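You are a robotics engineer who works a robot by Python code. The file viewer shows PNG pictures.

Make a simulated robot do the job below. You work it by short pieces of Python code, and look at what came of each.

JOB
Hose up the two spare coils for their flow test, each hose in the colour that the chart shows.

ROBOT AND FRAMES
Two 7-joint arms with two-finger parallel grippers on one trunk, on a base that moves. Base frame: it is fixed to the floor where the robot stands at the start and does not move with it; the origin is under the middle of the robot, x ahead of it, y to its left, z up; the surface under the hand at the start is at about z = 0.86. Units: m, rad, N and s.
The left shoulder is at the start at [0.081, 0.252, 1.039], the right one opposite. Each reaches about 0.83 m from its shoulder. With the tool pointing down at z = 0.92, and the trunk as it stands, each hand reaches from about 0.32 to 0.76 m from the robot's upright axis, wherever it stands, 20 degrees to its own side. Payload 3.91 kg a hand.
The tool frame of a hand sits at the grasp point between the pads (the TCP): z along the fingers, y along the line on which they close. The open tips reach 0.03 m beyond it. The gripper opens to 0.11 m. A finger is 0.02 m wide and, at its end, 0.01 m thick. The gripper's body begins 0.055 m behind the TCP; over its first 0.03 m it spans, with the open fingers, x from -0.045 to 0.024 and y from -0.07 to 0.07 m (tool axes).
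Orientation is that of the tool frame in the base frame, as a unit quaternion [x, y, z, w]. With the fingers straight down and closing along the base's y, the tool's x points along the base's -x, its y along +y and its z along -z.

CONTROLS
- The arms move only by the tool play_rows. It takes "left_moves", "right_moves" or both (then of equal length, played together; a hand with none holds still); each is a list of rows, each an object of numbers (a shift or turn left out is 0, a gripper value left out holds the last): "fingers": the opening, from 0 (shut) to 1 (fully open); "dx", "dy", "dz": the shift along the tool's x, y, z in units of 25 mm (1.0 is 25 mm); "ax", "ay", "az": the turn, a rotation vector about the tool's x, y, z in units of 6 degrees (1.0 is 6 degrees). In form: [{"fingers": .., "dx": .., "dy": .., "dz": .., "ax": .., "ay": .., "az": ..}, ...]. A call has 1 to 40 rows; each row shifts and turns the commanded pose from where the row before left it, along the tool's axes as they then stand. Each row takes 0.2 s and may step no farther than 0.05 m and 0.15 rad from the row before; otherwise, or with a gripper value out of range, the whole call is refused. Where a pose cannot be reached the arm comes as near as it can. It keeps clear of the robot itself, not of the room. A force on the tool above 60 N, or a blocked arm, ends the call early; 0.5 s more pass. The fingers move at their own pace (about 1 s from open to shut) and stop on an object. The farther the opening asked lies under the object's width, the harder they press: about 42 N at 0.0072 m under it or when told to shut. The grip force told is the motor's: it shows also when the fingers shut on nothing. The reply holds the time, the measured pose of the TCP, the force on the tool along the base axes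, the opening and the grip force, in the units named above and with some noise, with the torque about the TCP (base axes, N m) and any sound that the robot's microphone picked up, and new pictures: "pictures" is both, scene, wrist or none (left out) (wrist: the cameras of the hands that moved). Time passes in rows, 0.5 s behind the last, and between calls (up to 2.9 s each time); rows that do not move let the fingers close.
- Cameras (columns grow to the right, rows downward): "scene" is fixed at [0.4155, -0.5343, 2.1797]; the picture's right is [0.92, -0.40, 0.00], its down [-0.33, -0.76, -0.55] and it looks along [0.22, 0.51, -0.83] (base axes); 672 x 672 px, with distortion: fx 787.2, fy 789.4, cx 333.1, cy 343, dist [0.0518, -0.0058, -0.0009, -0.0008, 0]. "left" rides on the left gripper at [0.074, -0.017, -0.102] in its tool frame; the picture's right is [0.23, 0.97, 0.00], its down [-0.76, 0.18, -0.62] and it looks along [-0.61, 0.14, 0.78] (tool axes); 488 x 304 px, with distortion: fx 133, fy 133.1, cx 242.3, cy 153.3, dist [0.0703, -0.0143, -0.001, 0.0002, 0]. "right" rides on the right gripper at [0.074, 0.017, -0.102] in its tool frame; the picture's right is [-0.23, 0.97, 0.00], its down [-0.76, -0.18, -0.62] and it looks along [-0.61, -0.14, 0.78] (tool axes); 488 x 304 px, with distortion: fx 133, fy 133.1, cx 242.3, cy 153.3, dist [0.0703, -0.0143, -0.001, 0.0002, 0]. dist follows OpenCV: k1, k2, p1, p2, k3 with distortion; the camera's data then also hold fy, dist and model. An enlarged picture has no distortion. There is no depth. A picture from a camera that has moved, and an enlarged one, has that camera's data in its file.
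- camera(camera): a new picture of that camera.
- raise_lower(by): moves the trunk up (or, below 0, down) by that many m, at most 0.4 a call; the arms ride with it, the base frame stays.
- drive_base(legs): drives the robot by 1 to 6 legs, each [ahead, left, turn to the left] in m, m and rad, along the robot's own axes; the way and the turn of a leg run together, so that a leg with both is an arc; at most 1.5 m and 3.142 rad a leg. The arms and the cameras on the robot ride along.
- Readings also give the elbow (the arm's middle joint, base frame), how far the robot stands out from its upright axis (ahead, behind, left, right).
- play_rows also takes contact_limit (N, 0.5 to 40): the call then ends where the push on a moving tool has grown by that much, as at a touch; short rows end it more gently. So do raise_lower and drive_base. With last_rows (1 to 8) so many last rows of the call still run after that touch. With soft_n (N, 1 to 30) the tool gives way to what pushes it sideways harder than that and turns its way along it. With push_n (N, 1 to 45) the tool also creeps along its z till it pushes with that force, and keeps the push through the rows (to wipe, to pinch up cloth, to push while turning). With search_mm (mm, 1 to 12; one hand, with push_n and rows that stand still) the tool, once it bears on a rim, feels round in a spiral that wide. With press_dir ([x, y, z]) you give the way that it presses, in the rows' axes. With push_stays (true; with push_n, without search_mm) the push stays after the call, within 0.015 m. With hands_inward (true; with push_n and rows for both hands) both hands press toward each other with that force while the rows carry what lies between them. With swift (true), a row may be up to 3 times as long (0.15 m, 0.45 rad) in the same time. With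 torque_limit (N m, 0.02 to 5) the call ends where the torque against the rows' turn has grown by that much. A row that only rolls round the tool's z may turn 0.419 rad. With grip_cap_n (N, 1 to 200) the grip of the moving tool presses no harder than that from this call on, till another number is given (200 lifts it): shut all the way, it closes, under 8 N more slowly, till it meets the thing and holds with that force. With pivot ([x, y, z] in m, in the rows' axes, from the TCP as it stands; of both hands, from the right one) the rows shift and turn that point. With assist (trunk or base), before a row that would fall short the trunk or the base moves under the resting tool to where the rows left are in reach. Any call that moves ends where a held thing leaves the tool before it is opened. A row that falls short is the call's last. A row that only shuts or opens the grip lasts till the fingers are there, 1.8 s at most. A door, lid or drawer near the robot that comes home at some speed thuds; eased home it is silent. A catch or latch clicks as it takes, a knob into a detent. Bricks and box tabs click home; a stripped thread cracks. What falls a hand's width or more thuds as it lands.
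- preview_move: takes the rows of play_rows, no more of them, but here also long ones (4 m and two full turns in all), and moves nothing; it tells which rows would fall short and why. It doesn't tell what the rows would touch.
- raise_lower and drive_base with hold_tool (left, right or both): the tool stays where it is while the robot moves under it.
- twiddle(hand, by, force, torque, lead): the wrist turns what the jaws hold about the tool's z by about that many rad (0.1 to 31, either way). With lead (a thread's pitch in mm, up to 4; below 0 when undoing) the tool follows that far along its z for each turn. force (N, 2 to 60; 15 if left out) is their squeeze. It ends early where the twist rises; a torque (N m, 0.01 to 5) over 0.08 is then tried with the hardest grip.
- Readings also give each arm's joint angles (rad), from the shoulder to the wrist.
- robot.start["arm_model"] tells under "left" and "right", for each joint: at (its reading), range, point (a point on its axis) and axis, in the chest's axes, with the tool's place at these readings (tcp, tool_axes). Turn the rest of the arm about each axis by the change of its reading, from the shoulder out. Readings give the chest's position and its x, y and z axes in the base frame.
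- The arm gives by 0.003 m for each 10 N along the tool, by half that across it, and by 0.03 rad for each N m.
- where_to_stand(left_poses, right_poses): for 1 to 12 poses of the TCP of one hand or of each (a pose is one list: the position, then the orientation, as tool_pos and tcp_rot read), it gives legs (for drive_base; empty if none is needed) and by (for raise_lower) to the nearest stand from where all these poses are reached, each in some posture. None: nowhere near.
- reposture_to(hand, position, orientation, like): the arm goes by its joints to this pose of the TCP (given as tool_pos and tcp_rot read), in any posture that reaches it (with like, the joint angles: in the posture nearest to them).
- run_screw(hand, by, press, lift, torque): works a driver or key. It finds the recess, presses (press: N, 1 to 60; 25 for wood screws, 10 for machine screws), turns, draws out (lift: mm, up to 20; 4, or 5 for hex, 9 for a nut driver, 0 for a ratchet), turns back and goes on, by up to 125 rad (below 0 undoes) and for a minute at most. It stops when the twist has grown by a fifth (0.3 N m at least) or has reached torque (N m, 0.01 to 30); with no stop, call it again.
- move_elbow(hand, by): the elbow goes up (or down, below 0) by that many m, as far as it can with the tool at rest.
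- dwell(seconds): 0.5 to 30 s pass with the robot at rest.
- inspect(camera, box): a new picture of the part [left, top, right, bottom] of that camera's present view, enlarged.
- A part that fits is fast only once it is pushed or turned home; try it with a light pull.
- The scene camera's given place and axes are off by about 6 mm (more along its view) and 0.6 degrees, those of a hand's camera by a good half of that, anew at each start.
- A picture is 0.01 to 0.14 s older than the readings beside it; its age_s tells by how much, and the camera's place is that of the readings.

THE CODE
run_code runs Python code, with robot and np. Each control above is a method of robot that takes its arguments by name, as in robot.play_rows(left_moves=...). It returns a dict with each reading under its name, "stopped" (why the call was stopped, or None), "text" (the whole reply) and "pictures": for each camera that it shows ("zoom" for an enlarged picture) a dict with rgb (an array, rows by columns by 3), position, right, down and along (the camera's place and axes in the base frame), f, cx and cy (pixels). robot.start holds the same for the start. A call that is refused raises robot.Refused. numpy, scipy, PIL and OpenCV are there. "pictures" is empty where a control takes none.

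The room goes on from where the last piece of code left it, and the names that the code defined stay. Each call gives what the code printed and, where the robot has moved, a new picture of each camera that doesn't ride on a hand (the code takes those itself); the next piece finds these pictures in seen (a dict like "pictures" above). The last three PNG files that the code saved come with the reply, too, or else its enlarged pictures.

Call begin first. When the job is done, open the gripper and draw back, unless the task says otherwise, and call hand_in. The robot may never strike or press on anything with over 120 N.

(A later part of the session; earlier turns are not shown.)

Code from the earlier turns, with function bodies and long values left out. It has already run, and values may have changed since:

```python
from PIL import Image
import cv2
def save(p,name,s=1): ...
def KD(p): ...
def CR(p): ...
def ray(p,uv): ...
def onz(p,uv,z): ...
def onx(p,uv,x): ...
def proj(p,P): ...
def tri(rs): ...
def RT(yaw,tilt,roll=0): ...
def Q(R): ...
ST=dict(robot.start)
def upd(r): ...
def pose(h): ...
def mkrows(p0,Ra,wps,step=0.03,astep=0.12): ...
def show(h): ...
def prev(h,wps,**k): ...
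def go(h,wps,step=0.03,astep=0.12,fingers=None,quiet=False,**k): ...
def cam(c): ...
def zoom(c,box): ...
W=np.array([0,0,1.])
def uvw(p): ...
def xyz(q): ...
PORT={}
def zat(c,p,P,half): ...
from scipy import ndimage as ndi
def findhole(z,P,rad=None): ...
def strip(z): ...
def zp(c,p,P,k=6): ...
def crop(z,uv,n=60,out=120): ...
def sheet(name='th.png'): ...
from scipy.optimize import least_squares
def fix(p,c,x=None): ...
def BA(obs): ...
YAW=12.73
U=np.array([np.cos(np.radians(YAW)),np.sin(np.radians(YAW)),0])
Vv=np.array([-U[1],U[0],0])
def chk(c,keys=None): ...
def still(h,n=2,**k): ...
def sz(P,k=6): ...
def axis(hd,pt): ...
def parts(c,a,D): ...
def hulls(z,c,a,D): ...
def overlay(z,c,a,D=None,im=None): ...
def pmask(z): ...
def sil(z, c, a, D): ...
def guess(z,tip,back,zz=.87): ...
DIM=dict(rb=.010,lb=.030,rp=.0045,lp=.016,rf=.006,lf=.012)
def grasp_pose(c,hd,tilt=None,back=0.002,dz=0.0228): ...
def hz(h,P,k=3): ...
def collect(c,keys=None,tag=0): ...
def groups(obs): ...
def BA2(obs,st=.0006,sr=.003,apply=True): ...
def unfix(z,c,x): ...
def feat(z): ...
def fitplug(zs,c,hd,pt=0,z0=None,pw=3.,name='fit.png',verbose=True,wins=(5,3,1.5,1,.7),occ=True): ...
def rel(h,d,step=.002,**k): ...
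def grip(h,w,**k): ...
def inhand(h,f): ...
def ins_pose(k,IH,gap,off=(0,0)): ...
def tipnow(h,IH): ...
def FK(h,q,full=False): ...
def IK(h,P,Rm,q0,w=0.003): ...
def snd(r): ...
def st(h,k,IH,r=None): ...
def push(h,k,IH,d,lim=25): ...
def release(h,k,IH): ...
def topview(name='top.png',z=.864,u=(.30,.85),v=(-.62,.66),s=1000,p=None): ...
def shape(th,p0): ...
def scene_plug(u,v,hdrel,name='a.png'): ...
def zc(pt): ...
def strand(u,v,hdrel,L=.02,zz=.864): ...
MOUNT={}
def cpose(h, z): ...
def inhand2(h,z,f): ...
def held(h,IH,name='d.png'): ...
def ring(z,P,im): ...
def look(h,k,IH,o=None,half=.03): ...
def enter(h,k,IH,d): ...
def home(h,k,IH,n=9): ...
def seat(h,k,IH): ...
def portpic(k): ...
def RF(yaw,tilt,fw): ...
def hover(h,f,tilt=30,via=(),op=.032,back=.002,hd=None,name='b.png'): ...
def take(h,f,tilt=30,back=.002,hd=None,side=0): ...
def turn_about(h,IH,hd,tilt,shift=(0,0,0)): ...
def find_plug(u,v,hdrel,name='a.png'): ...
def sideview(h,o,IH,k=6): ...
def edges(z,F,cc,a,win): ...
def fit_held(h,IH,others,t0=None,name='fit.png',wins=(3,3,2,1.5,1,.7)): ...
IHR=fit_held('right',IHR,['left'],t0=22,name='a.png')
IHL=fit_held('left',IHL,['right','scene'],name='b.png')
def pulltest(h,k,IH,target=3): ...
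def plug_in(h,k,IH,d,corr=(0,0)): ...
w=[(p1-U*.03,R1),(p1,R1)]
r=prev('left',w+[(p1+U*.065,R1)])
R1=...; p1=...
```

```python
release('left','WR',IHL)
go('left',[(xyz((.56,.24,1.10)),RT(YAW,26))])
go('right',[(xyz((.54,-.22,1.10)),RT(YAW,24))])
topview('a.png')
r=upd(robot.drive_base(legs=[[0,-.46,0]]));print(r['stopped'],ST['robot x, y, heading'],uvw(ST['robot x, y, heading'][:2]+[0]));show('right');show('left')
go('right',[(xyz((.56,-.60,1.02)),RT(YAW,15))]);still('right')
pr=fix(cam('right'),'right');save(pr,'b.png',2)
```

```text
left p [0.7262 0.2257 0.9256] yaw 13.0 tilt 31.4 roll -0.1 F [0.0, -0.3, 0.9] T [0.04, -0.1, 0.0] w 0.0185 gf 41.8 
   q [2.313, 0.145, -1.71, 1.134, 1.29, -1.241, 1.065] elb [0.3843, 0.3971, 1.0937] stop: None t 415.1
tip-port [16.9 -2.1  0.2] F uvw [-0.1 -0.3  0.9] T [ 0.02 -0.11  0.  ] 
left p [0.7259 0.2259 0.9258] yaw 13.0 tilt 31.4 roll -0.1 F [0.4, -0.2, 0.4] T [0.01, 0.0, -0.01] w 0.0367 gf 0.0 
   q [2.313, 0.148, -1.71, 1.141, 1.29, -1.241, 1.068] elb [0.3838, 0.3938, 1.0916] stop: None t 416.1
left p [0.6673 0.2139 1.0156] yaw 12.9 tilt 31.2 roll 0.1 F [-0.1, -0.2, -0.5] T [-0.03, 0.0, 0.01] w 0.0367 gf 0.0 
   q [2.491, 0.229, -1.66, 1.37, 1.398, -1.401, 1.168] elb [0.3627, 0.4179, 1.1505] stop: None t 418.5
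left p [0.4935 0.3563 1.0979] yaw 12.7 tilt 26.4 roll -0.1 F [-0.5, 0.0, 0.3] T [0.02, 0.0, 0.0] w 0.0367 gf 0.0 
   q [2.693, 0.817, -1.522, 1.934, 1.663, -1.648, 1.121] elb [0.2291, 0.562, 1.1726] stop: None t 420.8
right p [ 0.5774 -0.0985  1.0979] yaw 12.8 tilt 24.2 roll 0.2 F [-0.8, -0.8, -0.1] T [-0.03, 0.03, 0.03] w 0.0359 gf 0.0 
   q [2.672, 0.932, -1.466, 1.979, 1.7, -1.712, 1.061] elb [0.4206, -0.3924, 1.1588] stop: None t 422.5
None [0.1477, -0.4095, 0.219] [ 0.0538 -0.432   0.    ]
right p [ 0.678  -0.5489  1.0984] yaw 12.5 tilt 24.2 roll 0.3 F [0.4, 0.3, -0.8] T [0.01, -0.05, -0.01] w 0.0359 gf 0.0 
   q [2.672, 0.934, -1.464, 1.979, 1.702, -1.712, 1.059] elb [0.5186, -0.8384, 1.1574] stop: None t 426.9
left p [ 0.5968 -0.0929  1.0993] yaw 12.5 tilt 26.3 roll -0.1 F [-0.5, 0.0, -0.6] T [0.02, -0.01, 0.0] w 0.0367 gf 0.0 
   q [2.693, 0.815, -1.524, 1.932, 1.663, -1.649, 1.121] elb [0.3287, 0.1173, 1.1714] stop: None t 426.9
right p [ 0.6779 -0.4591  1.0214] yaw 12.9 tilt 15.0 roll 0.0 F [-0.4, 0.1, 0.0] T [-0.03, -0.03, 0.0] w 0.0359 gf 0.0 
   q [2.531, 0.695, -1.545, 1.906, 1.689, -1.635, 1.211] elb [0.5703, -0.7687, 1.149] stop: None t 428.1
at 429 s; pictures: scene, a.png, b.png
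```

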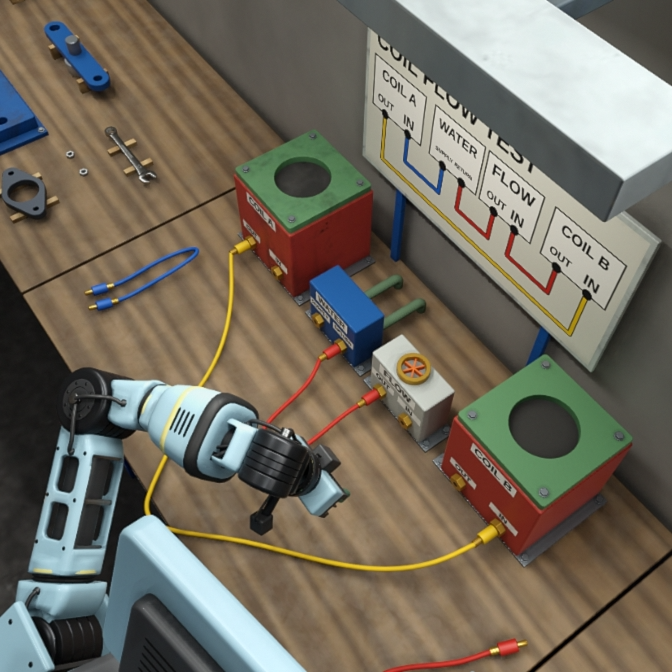

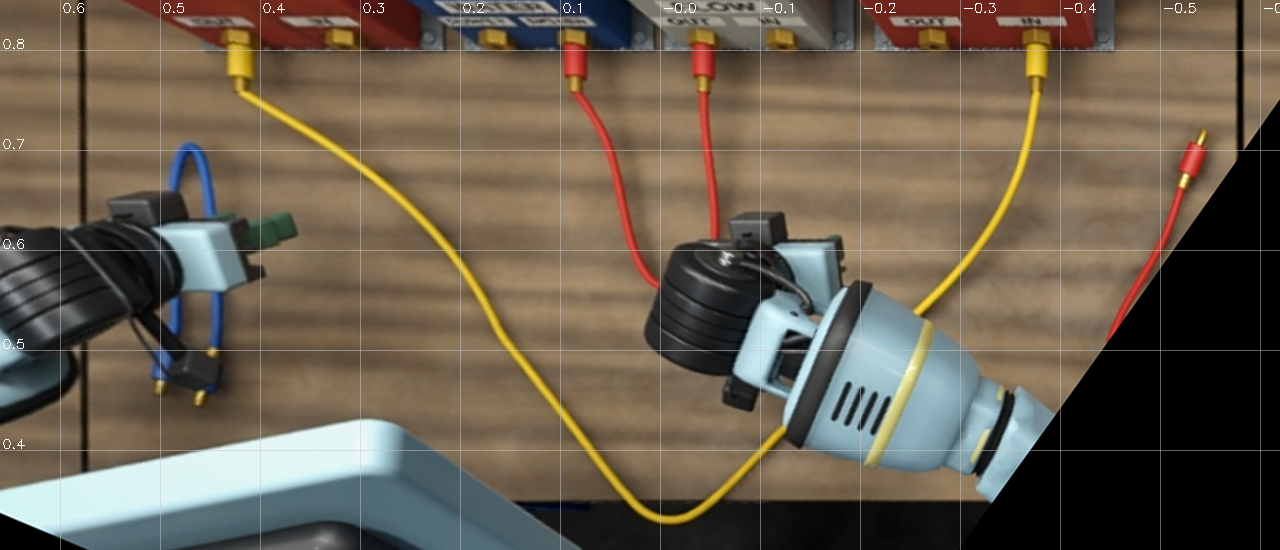

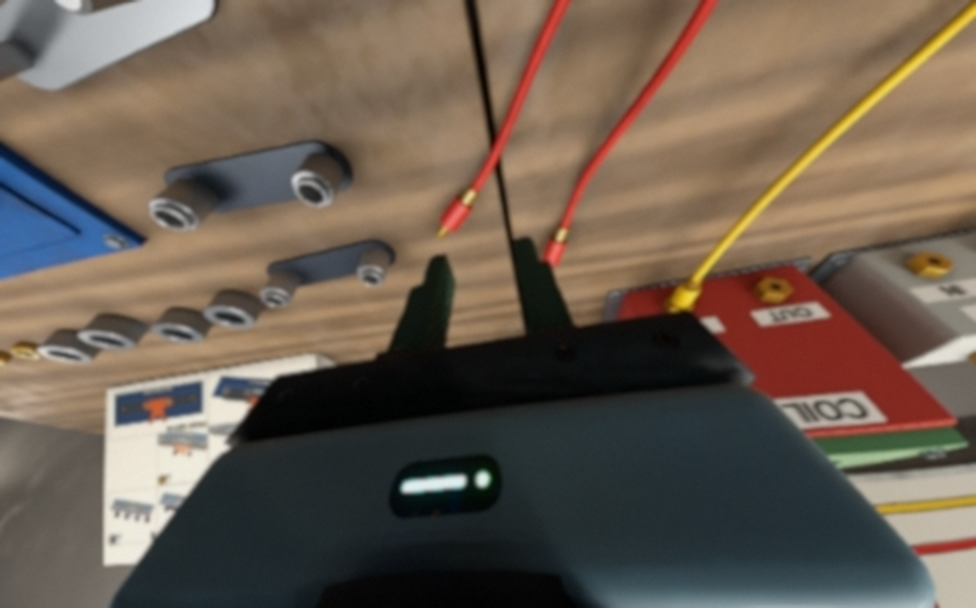

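```python
for n,uv,zz in[('link',(175,82),.86),('link roller',(158,92),.89),('link2',(196,126),.86),('plate',(108,5),.86)]:print(n,uvw(onz(pr,uv,zz)))
c,hd=guess(pr,(220,118),(237,95),.871);z=hz('right',c,6)
fR=fitplug([z],c,hd,3,z0=.871,name='a.png',pw=8,wins=(7,5,3,1.5,1,.7))
fL=find_plug(.69,-.532,-15,'b.png')
```

```text
link [ 0.5557 -0.7057  0.86  ]
link roller [ 0.5525 -0.725   0.89  ]
link2 [ 0.6532 -0.7193  0.86  ]
plate [ 0.4644 -0.7268  0.86  ]
plug [ 0.739  -0.4788  0.8711] uvw [ 0.6153 -0.6299  0.8711] hd -40.8 (rel -53.5) pitch 9.7 medres 0.07 [49]
plug [ 0.7892 -0.3686  0.871 ] uvw [ 0.6886 -0.5335  0.871 ] hd -10.2 (rel -22.9) pitch 6.3 medres 0.08 [51]
at 429 s; pictures: a.png, b.png
```

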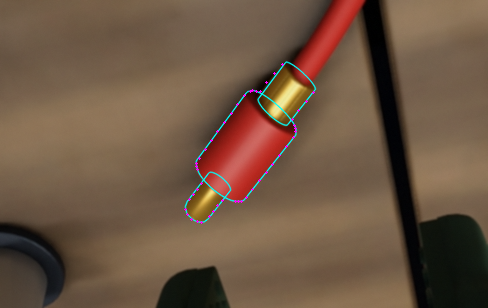

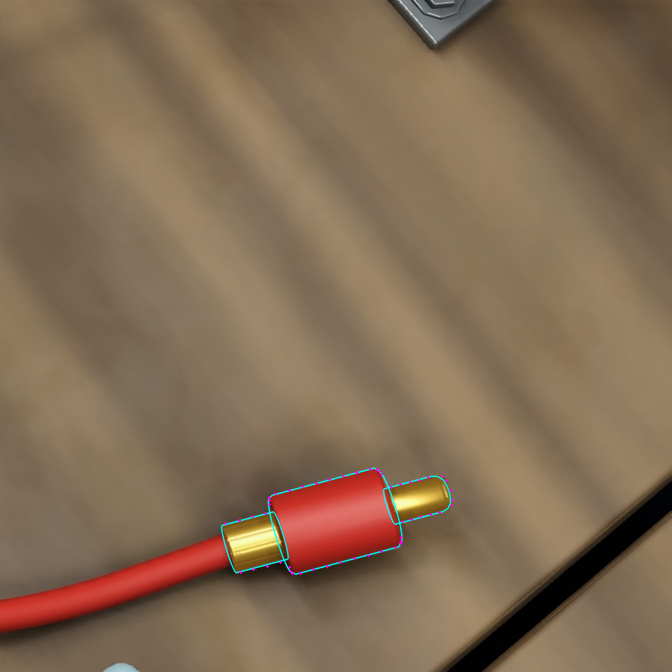

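```python
from scipy.spatial import cKDTree
def boxpts(lo,hi,s=.006):
    g=np.stack(np.meshgrid(*[np.linspace(a,b,max(2,int((b-a)/s)+1)) for a,b in zip(lo,hi)],indexing='ij'),-1).reshape(-1,3)
    return g[np.any(np.isclose(g,lo)|np.isclose(g,hi),1)]
def sph(c,r,n=400):
    i=np.arange(n)+.5;a=np.arccos(1-2*i/n);b=np.pi*(1+5**.5)*i;return np.array(c)+r*np.c_[np.cos(b)*np.sin(a),np.sin(b)*np.sin(a),np.cos(a)]
def handpts(h,P,Rm,w=.032,IH=None):
    L_=[boxpts((-.045,-.07,-.10),(.024,.07,-.055)),boxpts((-.013,-w/2-.02,-.055),(.013,w/2+.02,.01)),boxpts((-.01,-w/2-.01,.01),(.01,w/2+.01,.03)),sph(MOUNT[h][0],.026),sph((0,0,-.135),.05),sph((0,0,-.19),.065)]
    if IH is not None:L_+=[sph(IH[0]+IH[1]*s,.008,40) for s in(-.025,0,.025)]
    return np.vstack(L_)@Rm.T+P
def clear(A,B): return cKDTree(A).query(B)[0].min()
gL=grasp_pose([fL[0][0],fL[0][1],.8703],fL[1],30,.002,.0222)
Id=(np.array([-.003,0,.026]),np.array([-np.cos(.4),0,np.sin(.4)]))
for fu,fv in((.598,-.607),(.56,-.62),(.62,-.635)):
    for hd_ in(30,50,70):
        R1=RT(YAW+hd_,33);P1=xyz((fu,fv,.895))-R1@(Id[0]-Id[1]*.029)
        A=handpts('right',P1,R1,.02,Id);print(fu,fv,hd_,[round(clear(A,handpts('left',gL[0]+W*dz,gL[1])),3) for dz in(0,.05,.1)],'lowest beyond link',A[(A@Vv)<-.69][:,2].min().round(3))
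```

```text
0.598 -0.607 30 [np.float64(0.003), np.float64(0.002), np.float64(0.022)] lowest beyond link 0.964
0.598 -0.607 50 [np.float64(0.006), np.float64(0.008), np.float64(0.028)] lowest beyond link 0.944
0.598 -0.607 70 [np.float64(0.009), np.float64(0.013), np.float64(0.032)] lowest beyond link 0.94
0.56 -0.62 30 [np.float64(0.023), np.float64(0.029), np.float64(0.047)] lowest beyond link 0.953
0.56 -0.62 50 [np.float64(0.018), np.float64(0.041), np.float64(0.057)] lowest beyond link 0.94
0.56 -0.62 70 [np.float64(0.027), np.float64(0.038), np.float64(0.053)] lowest beyond link 0.94
0.62 -0.635 30 [np.float64(0.006), np.float64(0.002), np.float64(0.018)] lowest beyond link 0.947
0.62 -0.635 50 [np.float64(0.02), np.float64(0.015), np.float64(0.034)] lowest beyond link 0.94
0.62 -0.635 70 [np.float64(0.023), np.float64(0.031), np.float64(0.048)] lowest beyond link 0.94
at 429 s; pictures: none, as the robot has not moved
```

```python
fR2=hover('right',fR,tilt=33,op=.034)
if fR2 is not None: IHR=take('right',fR2,33,back=0)
```

```text
every row is in reach
right p [ 0.7258 -0.4672  0.9228] yaw -40.8 tilt 33.2 roll -0.3 F [-0.3, 0.4, 0.2] T [0.01, -0.02, 0.01] w 0.0343 gf 0.0 
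   q [2.454, 0.487, -1.822, 1.817, 1.344, -1.761, 2.203] elb [0.5996, -0.699, 1.1286] stop: None t 432.4
plug [ 0.7367 -0.4787  0.8719] uvw [ 0.6131 -0.6293  0.8719] hd -40.2 (rel -53.0) pitch 7.9 medres 0.09 [43]
right p [ 0.7261 -0.4701  0.9034] yaw -40.4 tilt 33.1 roll 0.1 F [0.4, -0.4, 0.5] T [0.01, 0.0, 0.0] w 0.0343 gf 0.1 
   q [2.419, 0.499, -1.836, 1.841, 1.304, -1.735, 2.224] elb [0.5985, -0.7049, 1.1163] stop: None t 434.2
right p [ 0.7247 -0.4708  0.8911] yaw -40.2 tilt 33.1 roll 0.1 F [0.0, -0.1, 0.5] T [-0.05, -0.04, -0.01] w 0.0343 gf 0.1 
   q [2.384, 0.496, -1.855, 1.843, 1.274, -1.714, 2.243] elb [0.6008, -0.7028, 1.1091] stop: None t 436.1
plug [ 0.7372 -0.4775  0.8713] uvw [ 0.6139 -0.6282  0.8713] hd -40.6 (rel -53.4) pitch 7.5 medres 0.12 [37]
in hand c [-0.002   0.0007  0.0236] tilt needed 25.6, side -0.2 cam-reading [ 1.4  1.9 -1.1]
right p [ 0.7247 -0.4706  0.8911] yaw -40.4 tilt 33.1 roll 0.1 F [0.7, -0.8, 0.3] T [-0.03, 0.05, 0.01] w 0.0183 gf 41.9 
   q [2.384, 0.494, -1.855, 1.843, 1.274, -1.714, 2.243] elb [0.6008, -0.7028, 1.1091] stop: None t 437.5
at 438 s; pictures: scene, b.png, c.png, d.png
```

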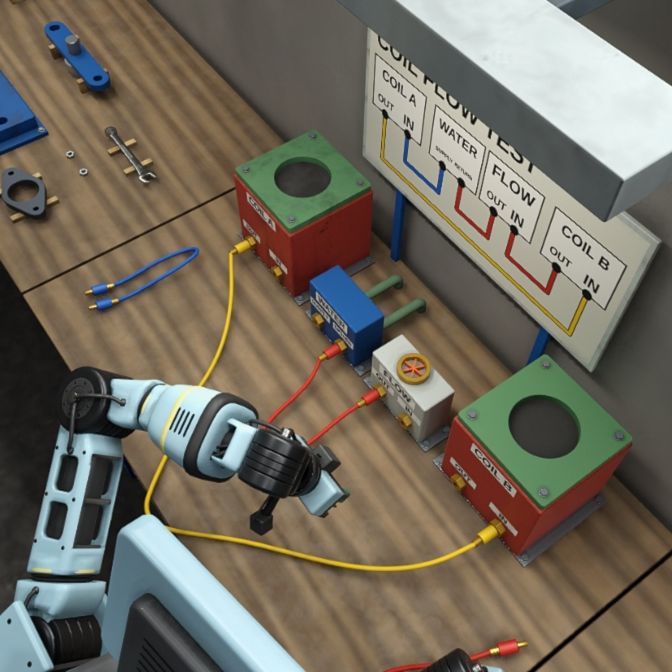

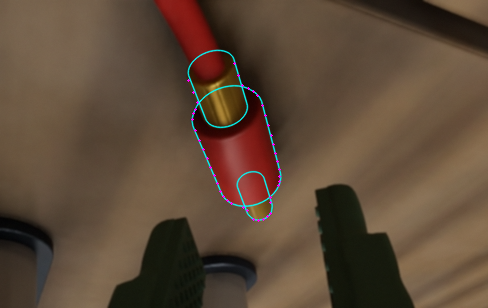

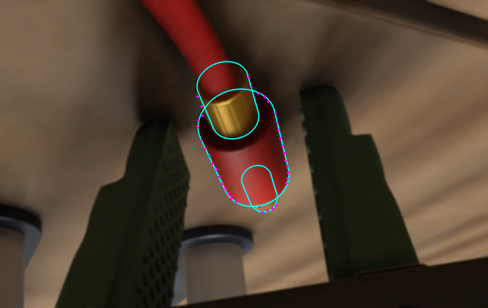

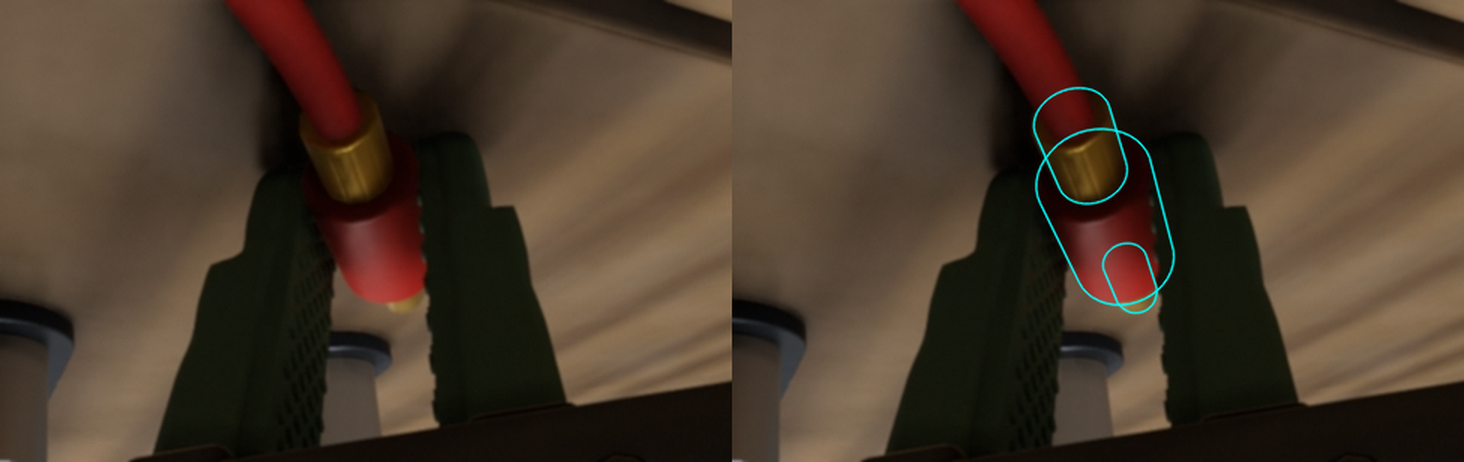

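```python
go('left',[(xyz((.56,-.30,1.08)),RT(YAW-55,15))])
rel('right',W*.035,step=.01)
go('right',[turn_about('right',IHR,0,32,(-.02,-.005,0))],astep=.06);still('right')
pl=fix(cam('left'),'left');save(pl,'a.png',2)
```

```text
left p [ 0.614  -0.1697  1.0802] yaw -42.3 tilt 15.1 roll 0.1 F [0.4, 0.0, -0.1] T [-0.02, -0.05, 0.01] w 0.0367 gf 0.0 
   q [2.519, 0.639, -1.407, 1.73, 1.885, -1.634, 0.206] elb [0.3894, 0.0847, 1.1578] stop: None t 439.8
right p [ 0.7256 -0.4684  0.9246] yaw -40.4 tilt 33.2 roll 0.1 F [-0.6, 0.2, 0.0] T [-0.02, -0.02, 0.01] w 0.0183 gf 42.2 
   q [2.428, 0.499, -1.81, 1.831, 1.319, -1.761, 2.203] elb [0.5939, -0.7046, 1.126] stop: None t 441.0
right p [ 0.7102 -0.4663  0.9251] yaw 12.8 tilt 32.0 roll 0.1 F [-0.2, 1.3, -0.7] T [0.0, -0.04, 0.0] w 0.0183 gf 42.3 
   q [2.429, 0.785, -1.789, 2.115, 1.183, -1.325, 1.396] elb [0.5671, -0.7937, 1.118] stop: None t 444.6
at 445 s; pictures: scene, a.png
```

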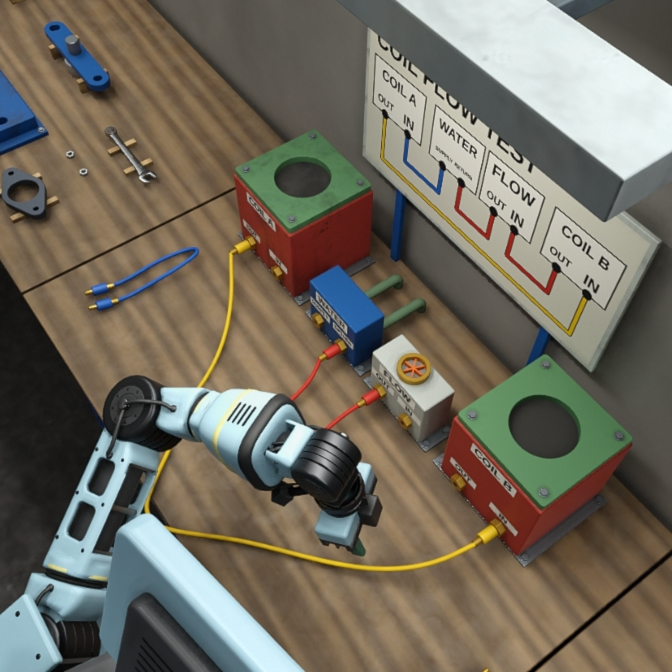

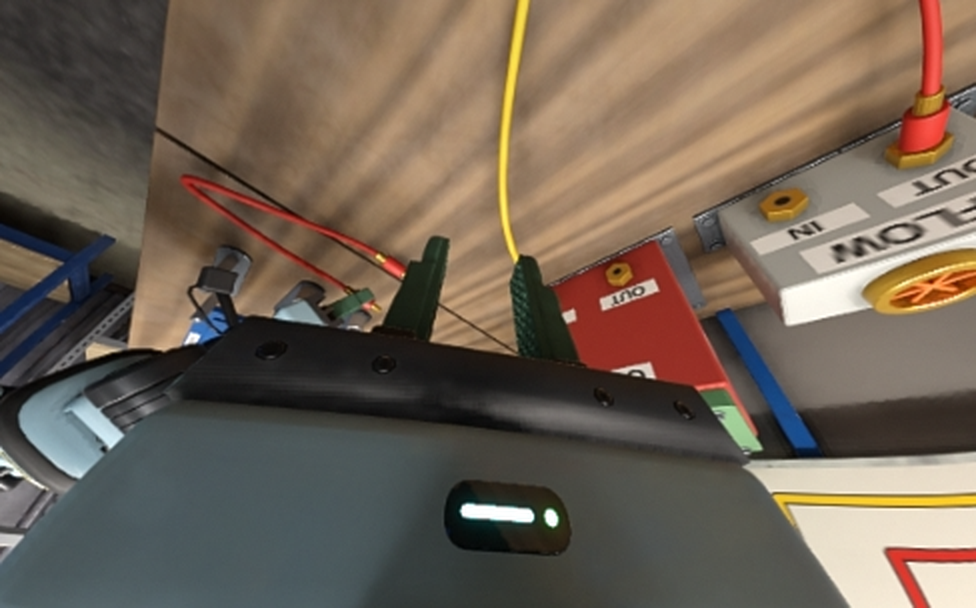

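```python
pr=fix(cam('right'),'right');save(pr,'b.png',2)
go('left',[(xyz((.58,-.36,1.06)),RT(YAW-40,10))]);still('left')
pl=fix(cam('left'),'left');save(pl,'a.png',2)
print(uvw(pose('right')[0]))
```

```text
left p [ 0.6425 -0.2253  1.0596] yaw -27.1 tilt 9.7 roll -0.3 F [0.8, -0.4, -0.2] T [0.01, 0.02, 0.03] w 0.0367 gf 0.1 
   q [2.55, 0.422, -1.501, 1.58, 1.864, -1.642, 0.508] elb [0.4271, 0.0247, 1.167] stop: None t 446.2
[ 0.5901 -0.6116  0.9249]
at 447 s; pictures: scene, b.png, a.png
```

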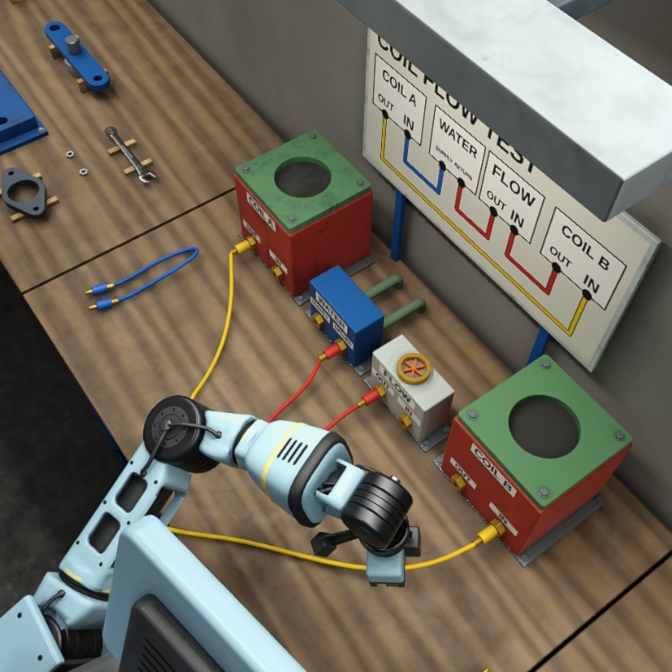

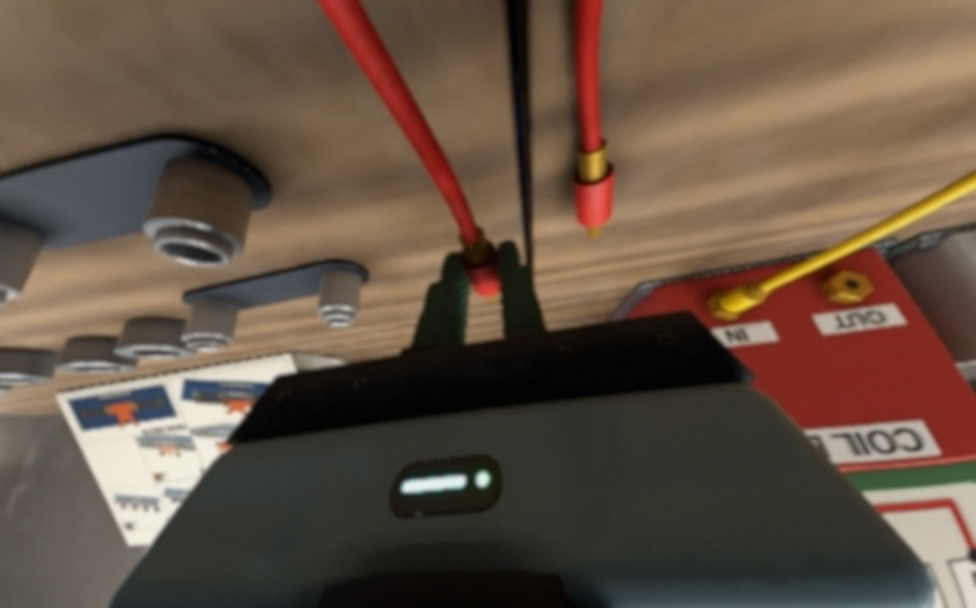

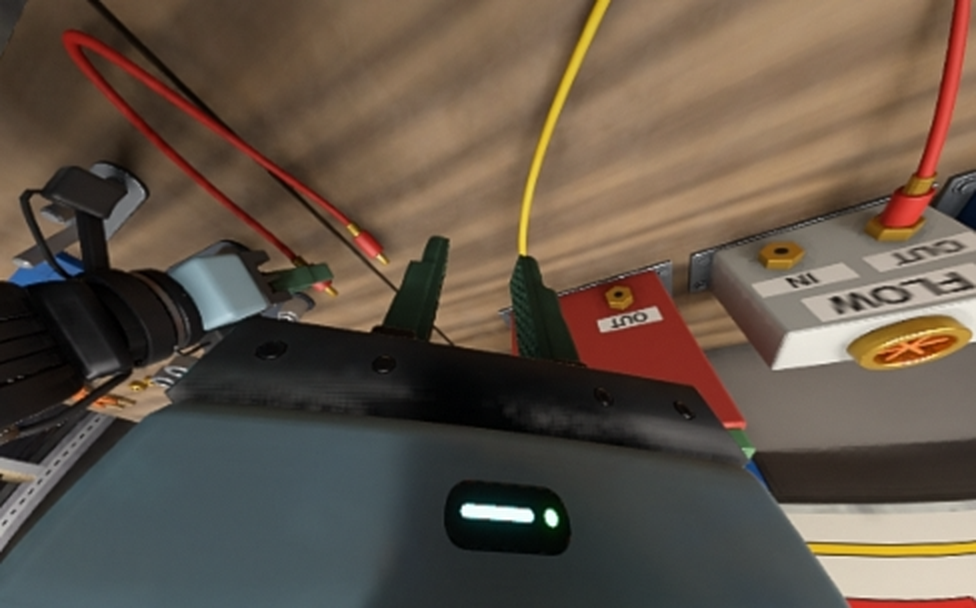

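```python
go('left',[(xyz((.58,-.22,1.08)),RT(YAW-60,25))])
go('right',[(xyz((.62,-.58,1.0)),RT(YAW,28))],step=.01);still('right')
a=cam('left')
go('right',[(xyz((.62,-.56,1.10)),RT(YAW,24))],step=.01);still('right',4)
b=cam('left');c_=cam('right')
Image.fromarray(np.vstack([a['rgb'],b['rgb']])).resize((976,1216),Image.LANCZOS).save('a.png');save(c_,'b.png',2)
```

```text
left p [ 0.6156 -0.0863  1.0797] yaw -47.0 tilt 25.1 roll -0.1 F [-0.8, 0.8, -0.5] T [0.01, 0.0, -0.01] w 0.0367 gf 0.0 
   q [2.478, 0.883, -1.363, 1.738, 1.916, -1.543, -0.093] elb [0.3341, 0.1328, 1.1238] stop: None t 448.3
right p [ 0.7325 -0.4285  0.9987] yaw 12.9 tilt 27.9 roll 0.4 F [0.3, -0.6, -1.0] T [-0.01, -0.05, 0.01] w 0.0183 gf 42.1 
   q [2.541, 0.639, -1.676, 1.862, 1.447, -1.429, 1.236] elb [0.5758, -0.7484, 1.146] stop: None t 450.6
right p [ 0.7266 -0.4082  1.1007] yaw 13.0 tilt 23.8 roll -0.0 F [-0.4, -0.2, -0.9] T [0.0, -0.05, 0.01] w 0.0183 gf 41.8 
   q [2.679, 0.506, -1.587, 1.609, 1.667, -1.604, 1.098] elb [0.5683, -0.7137, 1.1974] stop: None t 454.2
at 456 s; pictures: scene, a.png, b.png
```

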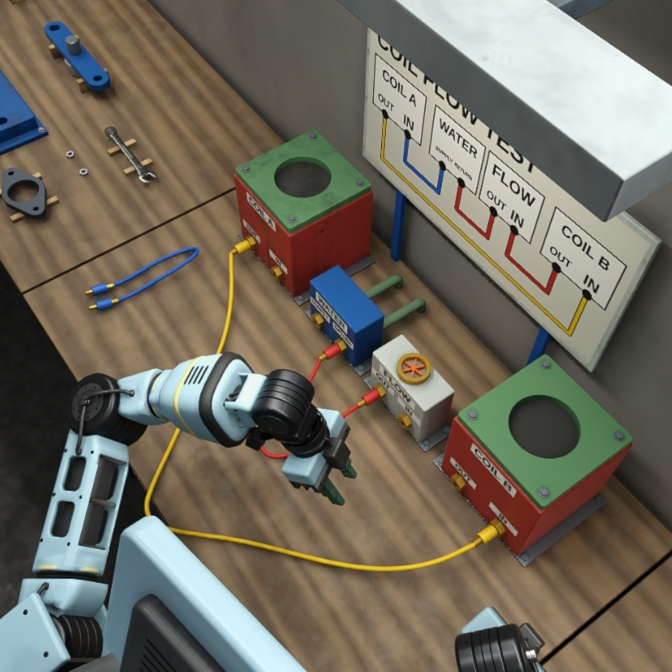

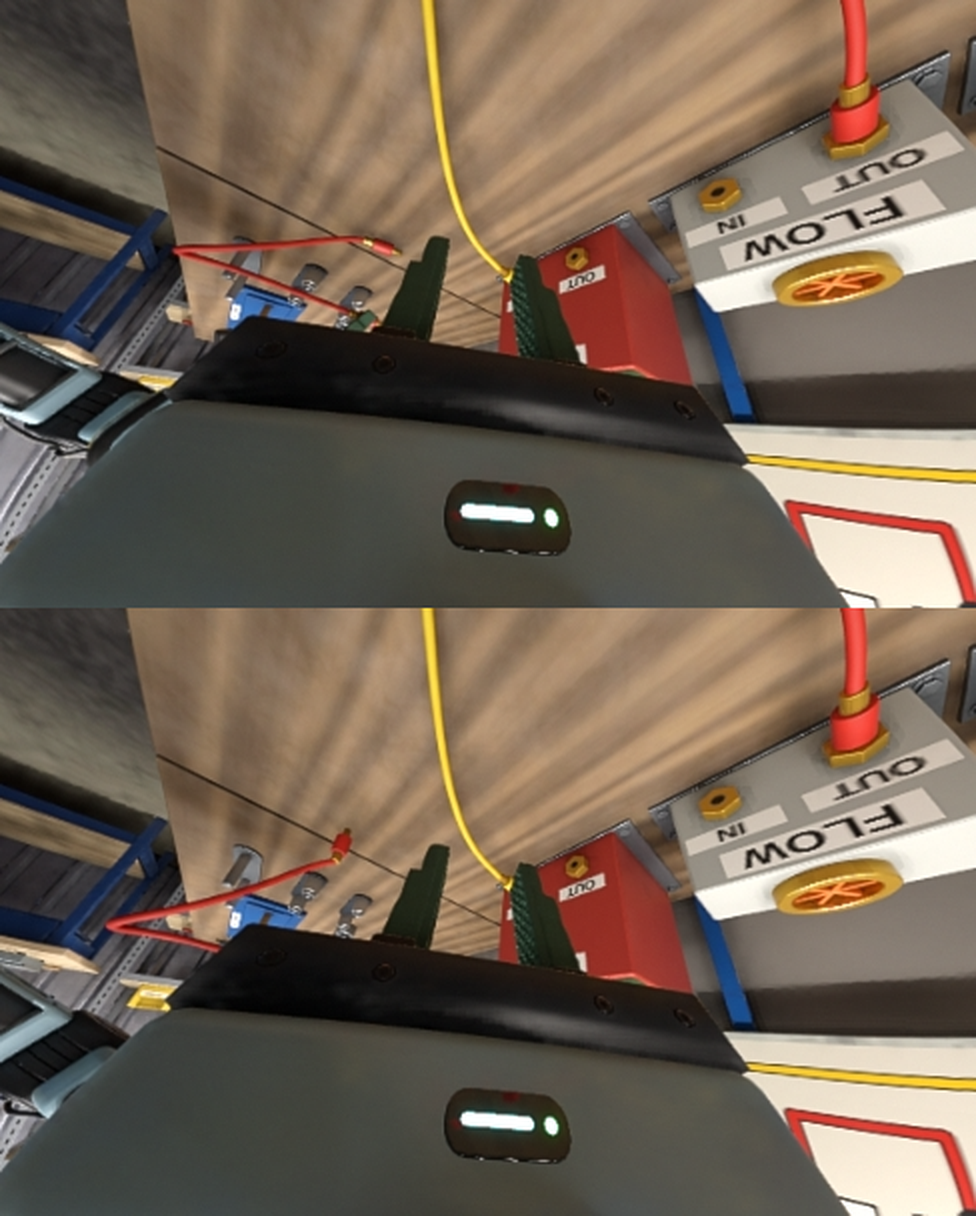

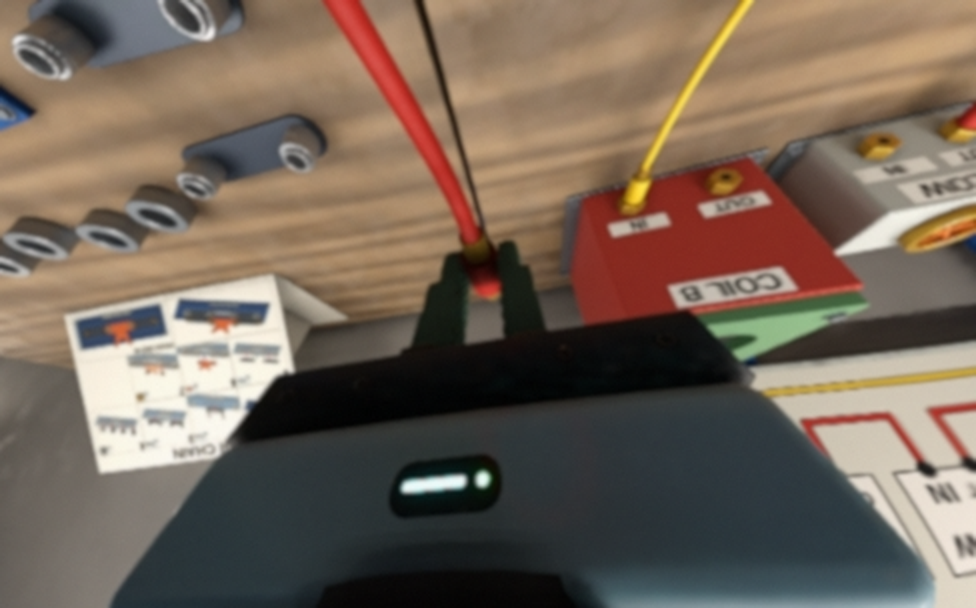

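```python
go('left',[(xyz((.58,-.12,1.12)),RT(YAW,28))])
go('right',[(xyz((.65,-.57,1.20)),RT(YAW,25))],step=.01)
r=upd(robot.drive_base(legs=[[0,.22,0]]));print(r['stopped'],ST['robot x, y, heading'],uvw(ST['robot x, y, heading'][:2]+[0]));show('right');show('left')
robot.dwell(seconds=3)
q0=np.array(ST['left_joint angles'])
for hd_,tl in((90,-65),(110,-65),(90,-60)):
    s,e=IK('left',xyz((.58,-.29,1.0)),RT(YAW+hd_,tl),np.array([2.4,.6,-1.6,1.6,1.8,-1.0,2.4]));print(hd_,tl,s,round(e,4),uvw(FK('left',s,True)[2][3]))
```

```text
left p [0.5911 0.0124 1.1216] yaw 12.6 tilt 28.0 roll -0.1 F [1.1, 0.2, 0.5] T [-0.01, 0.0, 0.01] w 0.0367 gf 0.1 
   q [2.681, 1.009, -1.47, 1.829, 1.627, -1.696, 0.826] elb [0.281, 0.1537, 1.1457] stop: None t 458.0
right p [ 0.7595 -0.4138  1.2004] yaw 12.4 tilt 25.2 roll -0.3 F [-0.3, 0.1, -1.4] T [0.01, -0.05, 0.0] w 0.0183 gf 41.9 
   q [2.777, 0.377, -1.531, 1.22, 1.695, -1.735, 0.857] elb [0.5527, -0.6729, 1.2314] stop: None t 460.6
None [0.1014, -0.1968, 0.22] [ 0.0555 -0.2143  0.    ]
right p [ 0.7114 -0.1991  1.201 ] yaw 12.4 tilt 25.2 roll -0.2 F [-0.2, 0.8, -1.5] T [0.06, -0.05, -0.03] w 0.0183 gf 42.3 
   q [2.777, 0.375, -1.531, 1.218, 1.695, -1.735, 0.857] elb [0.5071, -0.459, 1.2326] stop: None t 463.6
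left p [0.5432 0.2258 1.1213] yaw 12.5 tilt 27.9 roll -0.0 F [-1.1, -0.2, 0.6] T [0.0, -0.03, 0.02] w 0.0367 gf 0.1 
   q [2.677, 1.011, -1.47, 1.831, 1.625, -1.693, 0.824] elb [0.234, 0.369, 1.1467] stop: None t 463.6
90 -65 [ 2.1179  0.4481 -1.4118  1.6635  2.0817 -0.6782  2.5577] 0.0 [0.4457 0.1566 1.0363]
110 -65 [ 2.7628  0.3374 -2.1876  1.8856  2.3904  0.0575  2.8211] 0.0002 [0.4069 0.1262 1.2127]
90 -60 [ 2.179   0.429  -1.4494  1.645   2.0622 -0.7343  2.6109] 0.0 [0.4478 0.1504 1.0543]
at 467 s; pictures: scene
```

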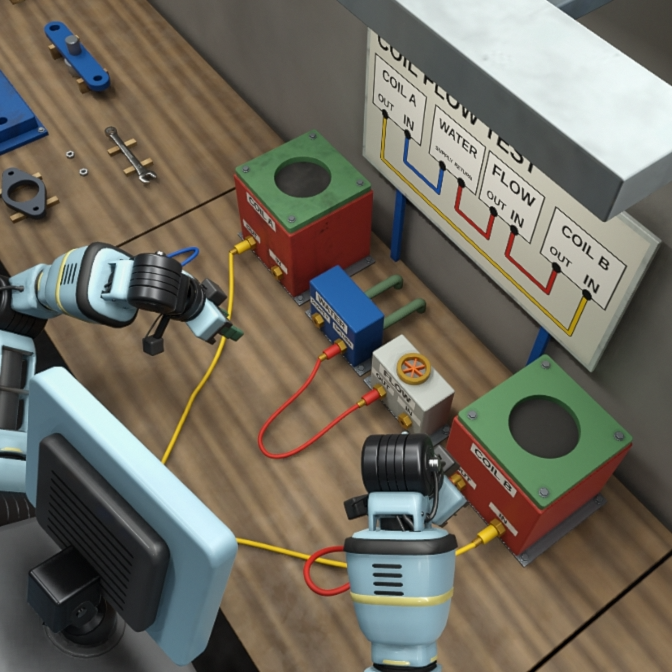

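```python
w=[(xyz((.58,.04,1.08)),RT(YAW+50,5)),(xyz((.58,-.02,1.05)),RT(YAW+90,-30)),(xyz((.58,-.13,1.02)),RT(YAW+90,-65))]
r=prev('left',w+[(xyz((.58,-.33,1.0)),None)])
if 'every row' in r['text']:
    go('left',w,fingers=.045/.11);still('left')
    pl=fix(cam('left'),'left');save(pl,'a.png',2)
```

```text
every row is in reach
left p [0.5953 0.0027 1.0199] yaw 102.5 tilt -64.9 roll 0.3 F [-0.2, 0.2, -0.1] T [0.03, -0.01, -0.01] w 0.0455 gf 0.0 
   q [2.103, 0.841, -1.337, 1.777, 2.349, -0.89, 2.293] elb [0.307, 0.346, 1.0402] stop: None t 471.9
at 472 s; pictures: scene, a.png
```

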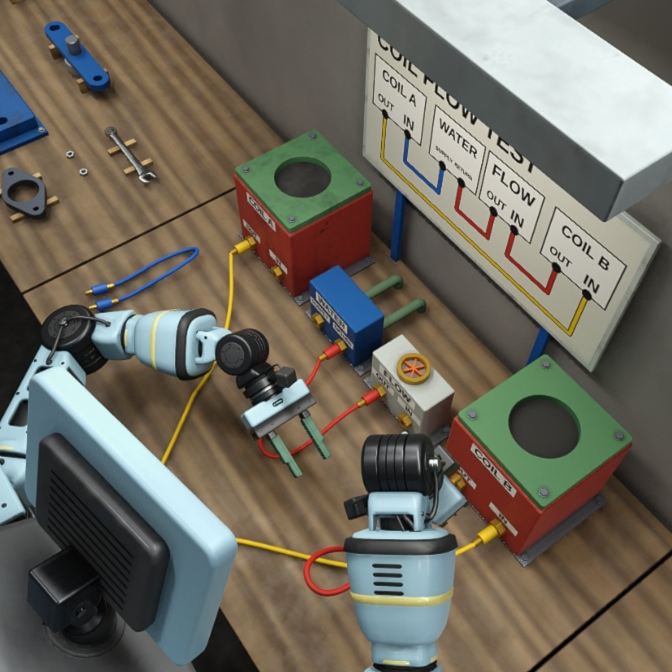

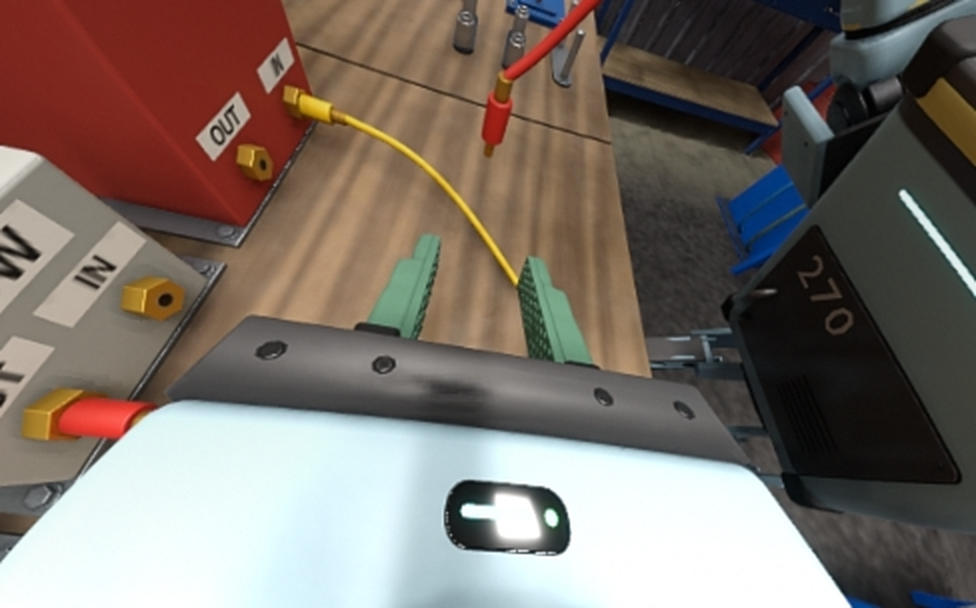

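```python
def parts(c,a,D):
    e1=np.cross(a,W if abs(a[2])<.8 else U);e1/=np.linalg.norm(e1);e2=np.cross(a,e1);t=np.linspace(0,2*np.pi,40,endpoint=False)
    ci=np.outer(np.cos(t),e1)+np.outer(np.sin(t),e2)
    ring_=lambda s,r:c+a*s+ci*r
    h=D['lb']/2;tip=h+D['lp']
    return [np.vstack([ring_(-h,D['rb']*.93),ring_(-h+.001,D['rb']),ring_(h-.001,D['rb']),ring_(h,D['rb']*.9)]),
            np.vstack([ring_(h,D['rp'])]+[ring_(tip-.003+.003*np.sin(q),D['rp']-.003+.003*np.cos(q)) for q in np.linspace(0,np.pi/2,4)]),
            np.vstack([ring_(-h,D['rf']),ring_(-h-D['lf'],D['rf'])])]
def fit_hang(zs,c,name='fit.png',wins=(6,4,3,1.5,1,.7),a0=(0,0)):
    F=[feat(z) for z in zs];x=np.r_[c,np.array(a0)/50,np.zeros(3*len(zs))]
    def un(x,i):
        a=np.array([x[3]*50,x[4]*50,-1]);return x[:3]+x[5+3*i:8+3*i],a/np.linalg.norm(a)
    for win in wins:
        T=[edges(z,f,*un(x,i),win) for i,(z,f) in enumerate(zip(zs,F))];fs=max(.15,win/4)
        def res(x):
            r=[]
            for i,(z,(idx,tg,nn,s)) in enumerate(zip(zs,T)): r+=list(((proj(z,sil(z,*un(x,i),DIM))[idx]-tg)*nn).sum(1)/s*1000)
            return np.r_[r,x[5:]/.001*fs,x[3:5]*50/.15*fs]
        s=least_squares(res,x,loss='soft_l1',f_scale=fs,x_scale=.001);x=s.x
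    ims=[]
    for i,(z,t) in enumerate(zip(zs,T)):
        cc,a=un(x,i);im=overlay(z,cc,a)
        for q in t[1]:cv2.circle(im,(int(round(q[0])),int(round(q[1]))),1,(255,0,255),-1)
        ims.append(crop(dict(rgb=im),proj(z,cc),.045*t[3],440))
    Image.fromarray(np.hstack(ims)).save(name);a=un(x,0)[1]
    print('hang',uvw(x[:3]),'axis',uvw(a),'offs',x[5:],'res %.2f'%np.median(abs(s.fun)),[len(t[0]) for t in T]);return x[:3],a
def blob(p,col='red',near=None,r=40):
    im=p['rgb'].astype(float);R_,G,B=im[...,0],im[...,1],im[...,2]
    m=(R_>2*G)&(R_>2*B)&(R_>80) if col=='red' else (B>2*R_)&(B>1.3*G)&(B>70)
    dt=ndi.distance_transform_edt(m);yy,xx=np.mgrid[:m.shape[0],:m.shape[1]];dt[np.hypot(xx-near[0],yy-near[1])>r]=0
    k=dt>.75*dt.max();return np.array([xx[k].mean(),yy[k].mean()]),dt.max()
uv1,_=blob(pl,'red',(248,60),20);o,d=ray(pl,uv1);c0=o+d*((-.33-o@Vv)/(d@Vv));print(uv1,uvw(c0))
z1=hz('left',c0,5)
go('left',[(xyz((.63,-.16,1.03)),None)]);still('left',3)
pl2=fix(cam('left'),'left');uv2,_=blob(pl2,'red',proj(pl2,c0),25);c1,e=tri([ray(pl,uv1),ray(pl2,uv2)]);print(uv2,uvw(c1),e)
z2=hz('left',c1,4)
hg=fit_hang([z1,z2],c1,'a.png');save(pl2,'b.png',2)
```

```text
[247.4524  59.7143] [ 0.5819 -0.33    0.9843]
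left p [ 0.6482 -0.0179  1.0308] yaw 102.4 tilt -64.7 roll 0.3 F [-0.4, 0.1, -0.2] T [-0.01, 0.01, 0.01] w 0.0455 gf 0.1 
   q [2.126, 0.667, -1.34, 1.539, 2.353, -0.948, 2.251] elb [0.3523, 0.3088, 1.046] stop: None t 473.3
[271.6897  86.931 ] [ 0.5838 -0.3005  1.0002] [0.0003255431142037979, 0.0003255431142037516]
hang [ 0.5814 -0.3107  0.9947] axis [ 0.0088  0.0453 -0.9989] offs [ 0.0011 -0.0003  0.0004 -0.0011  0.0003 -0.0004] res 0.14 [47, 45]
at 474 s; pictures: scene, a.png, b.png
```

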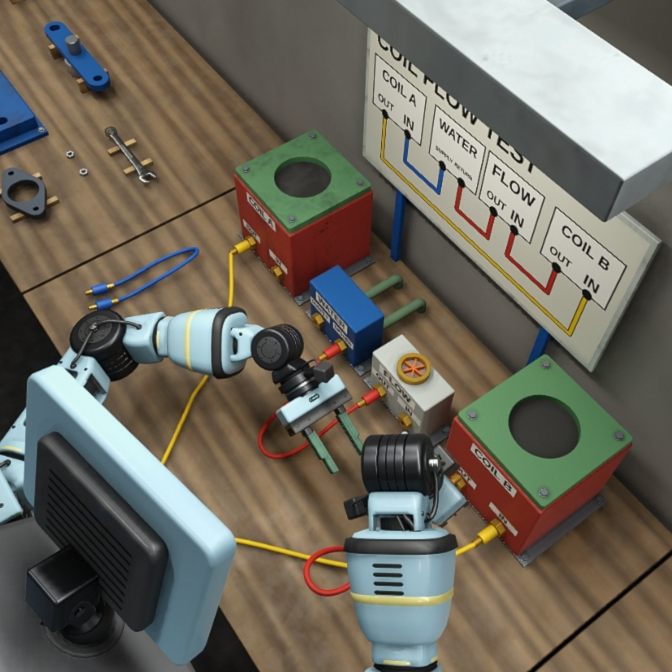

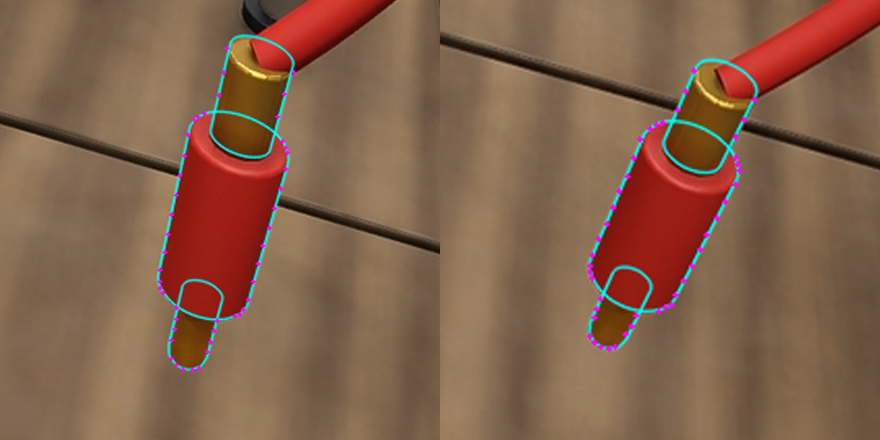

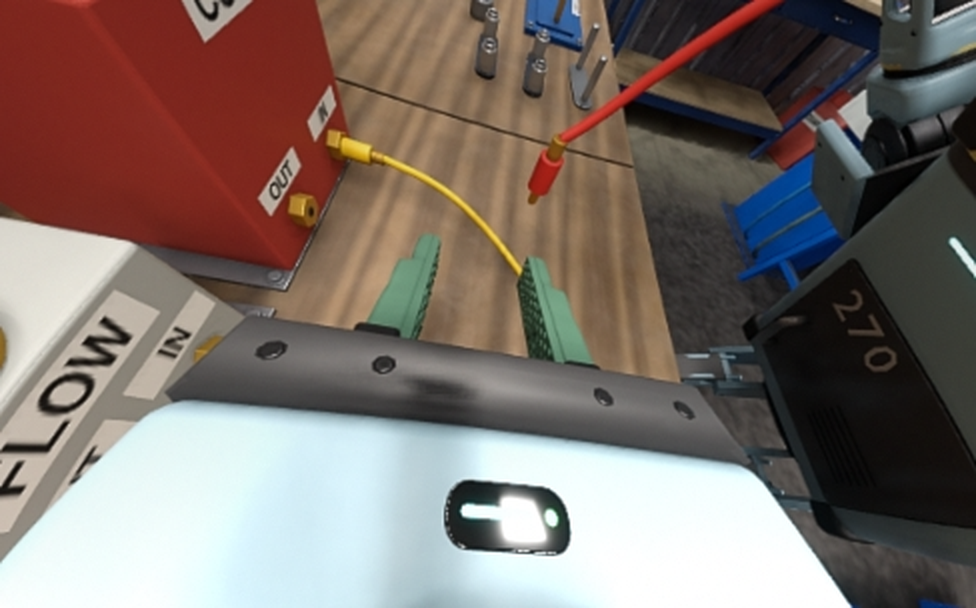

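```python
CW=np.array([-.003,0,.022])
def air_take(h,hg,Rg):
    c=hg[0];gp=c-Rg@CW
    go(h,[(gp-Rg[:,2]*.09,Rg),(gp-Rg[:,2]*.04,Rg)],step=.015);still(h,3)
    z=hz(h,c,4);g=fit_hang([z],c,'a.png');pc,Rc_=cpose(h,z);d=g[0]-Rc_@CW-pc;print('move',uvw(d))
    if abs(np.linalg.norm(d)-.04)>.012:return None
    rel(h,d,step=.006,contact_limit=3);still(h,2)
    z=hz(h,c,4);g=fit_hang([z],g[0],'b.png',wins=(3,2,1.5,1,.7));pc,Rc_=cpose(h,z);cc=Rc_.T@(g[0]-pc);a=Rc_.T@g[1];print('in hand',cc,a)
    return cc,a
Rg=RT(YAW+90,-65)
IHL=air_take('left',hg,Rg)
```

```text
left p [ 0.624  -0.1248  1.0211] yaw 102.7 tilt -65.1 roll -0.2 F [-0.4, -1.3, 0.2] T [-0.03, 0.01, -0.02] w 0.0455 gf 0.0 
   q [2.215, 0.534, -1.466, 1.695, 2.232, -0.682, 2.48] elb [0.3858, 0.2724, 1.0635] stop: None t 476.1
hang [ 0.5809 -0.3087  0.9943] axis [ 0.0042  0.0263 -0.9996] offs [ 0. -0.  0.] res 0.08 [39]
move [-0.0003 -0.0306 -0.0166]
left p [ 0.6312 -0.1514  1.0051] yaw 102.6 tilt -65.1 roll -0.1 F [0.7, -0.3, 0.1] T [0.01, -0.02, -0.01] w 0.0455 gf 0.1 
   q [2.196, 0.461, -1.494, 1.662, 2.19, -0.634, 2.499] elb [0.3998, 0.2575, 1.0543] stop: None t 478.6
hang [ 0.5817 -0.3079  0.9953] axis [ 0.0058  0.0224 -0.9997] offs [-0. -0.  0.] res 0.08 [37]
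in hand [-0.0014  0.0005  0.0224] [-0.9176 -0.0032  0.3975]
at 479 s; pictures: scene, a.png, b.png
```

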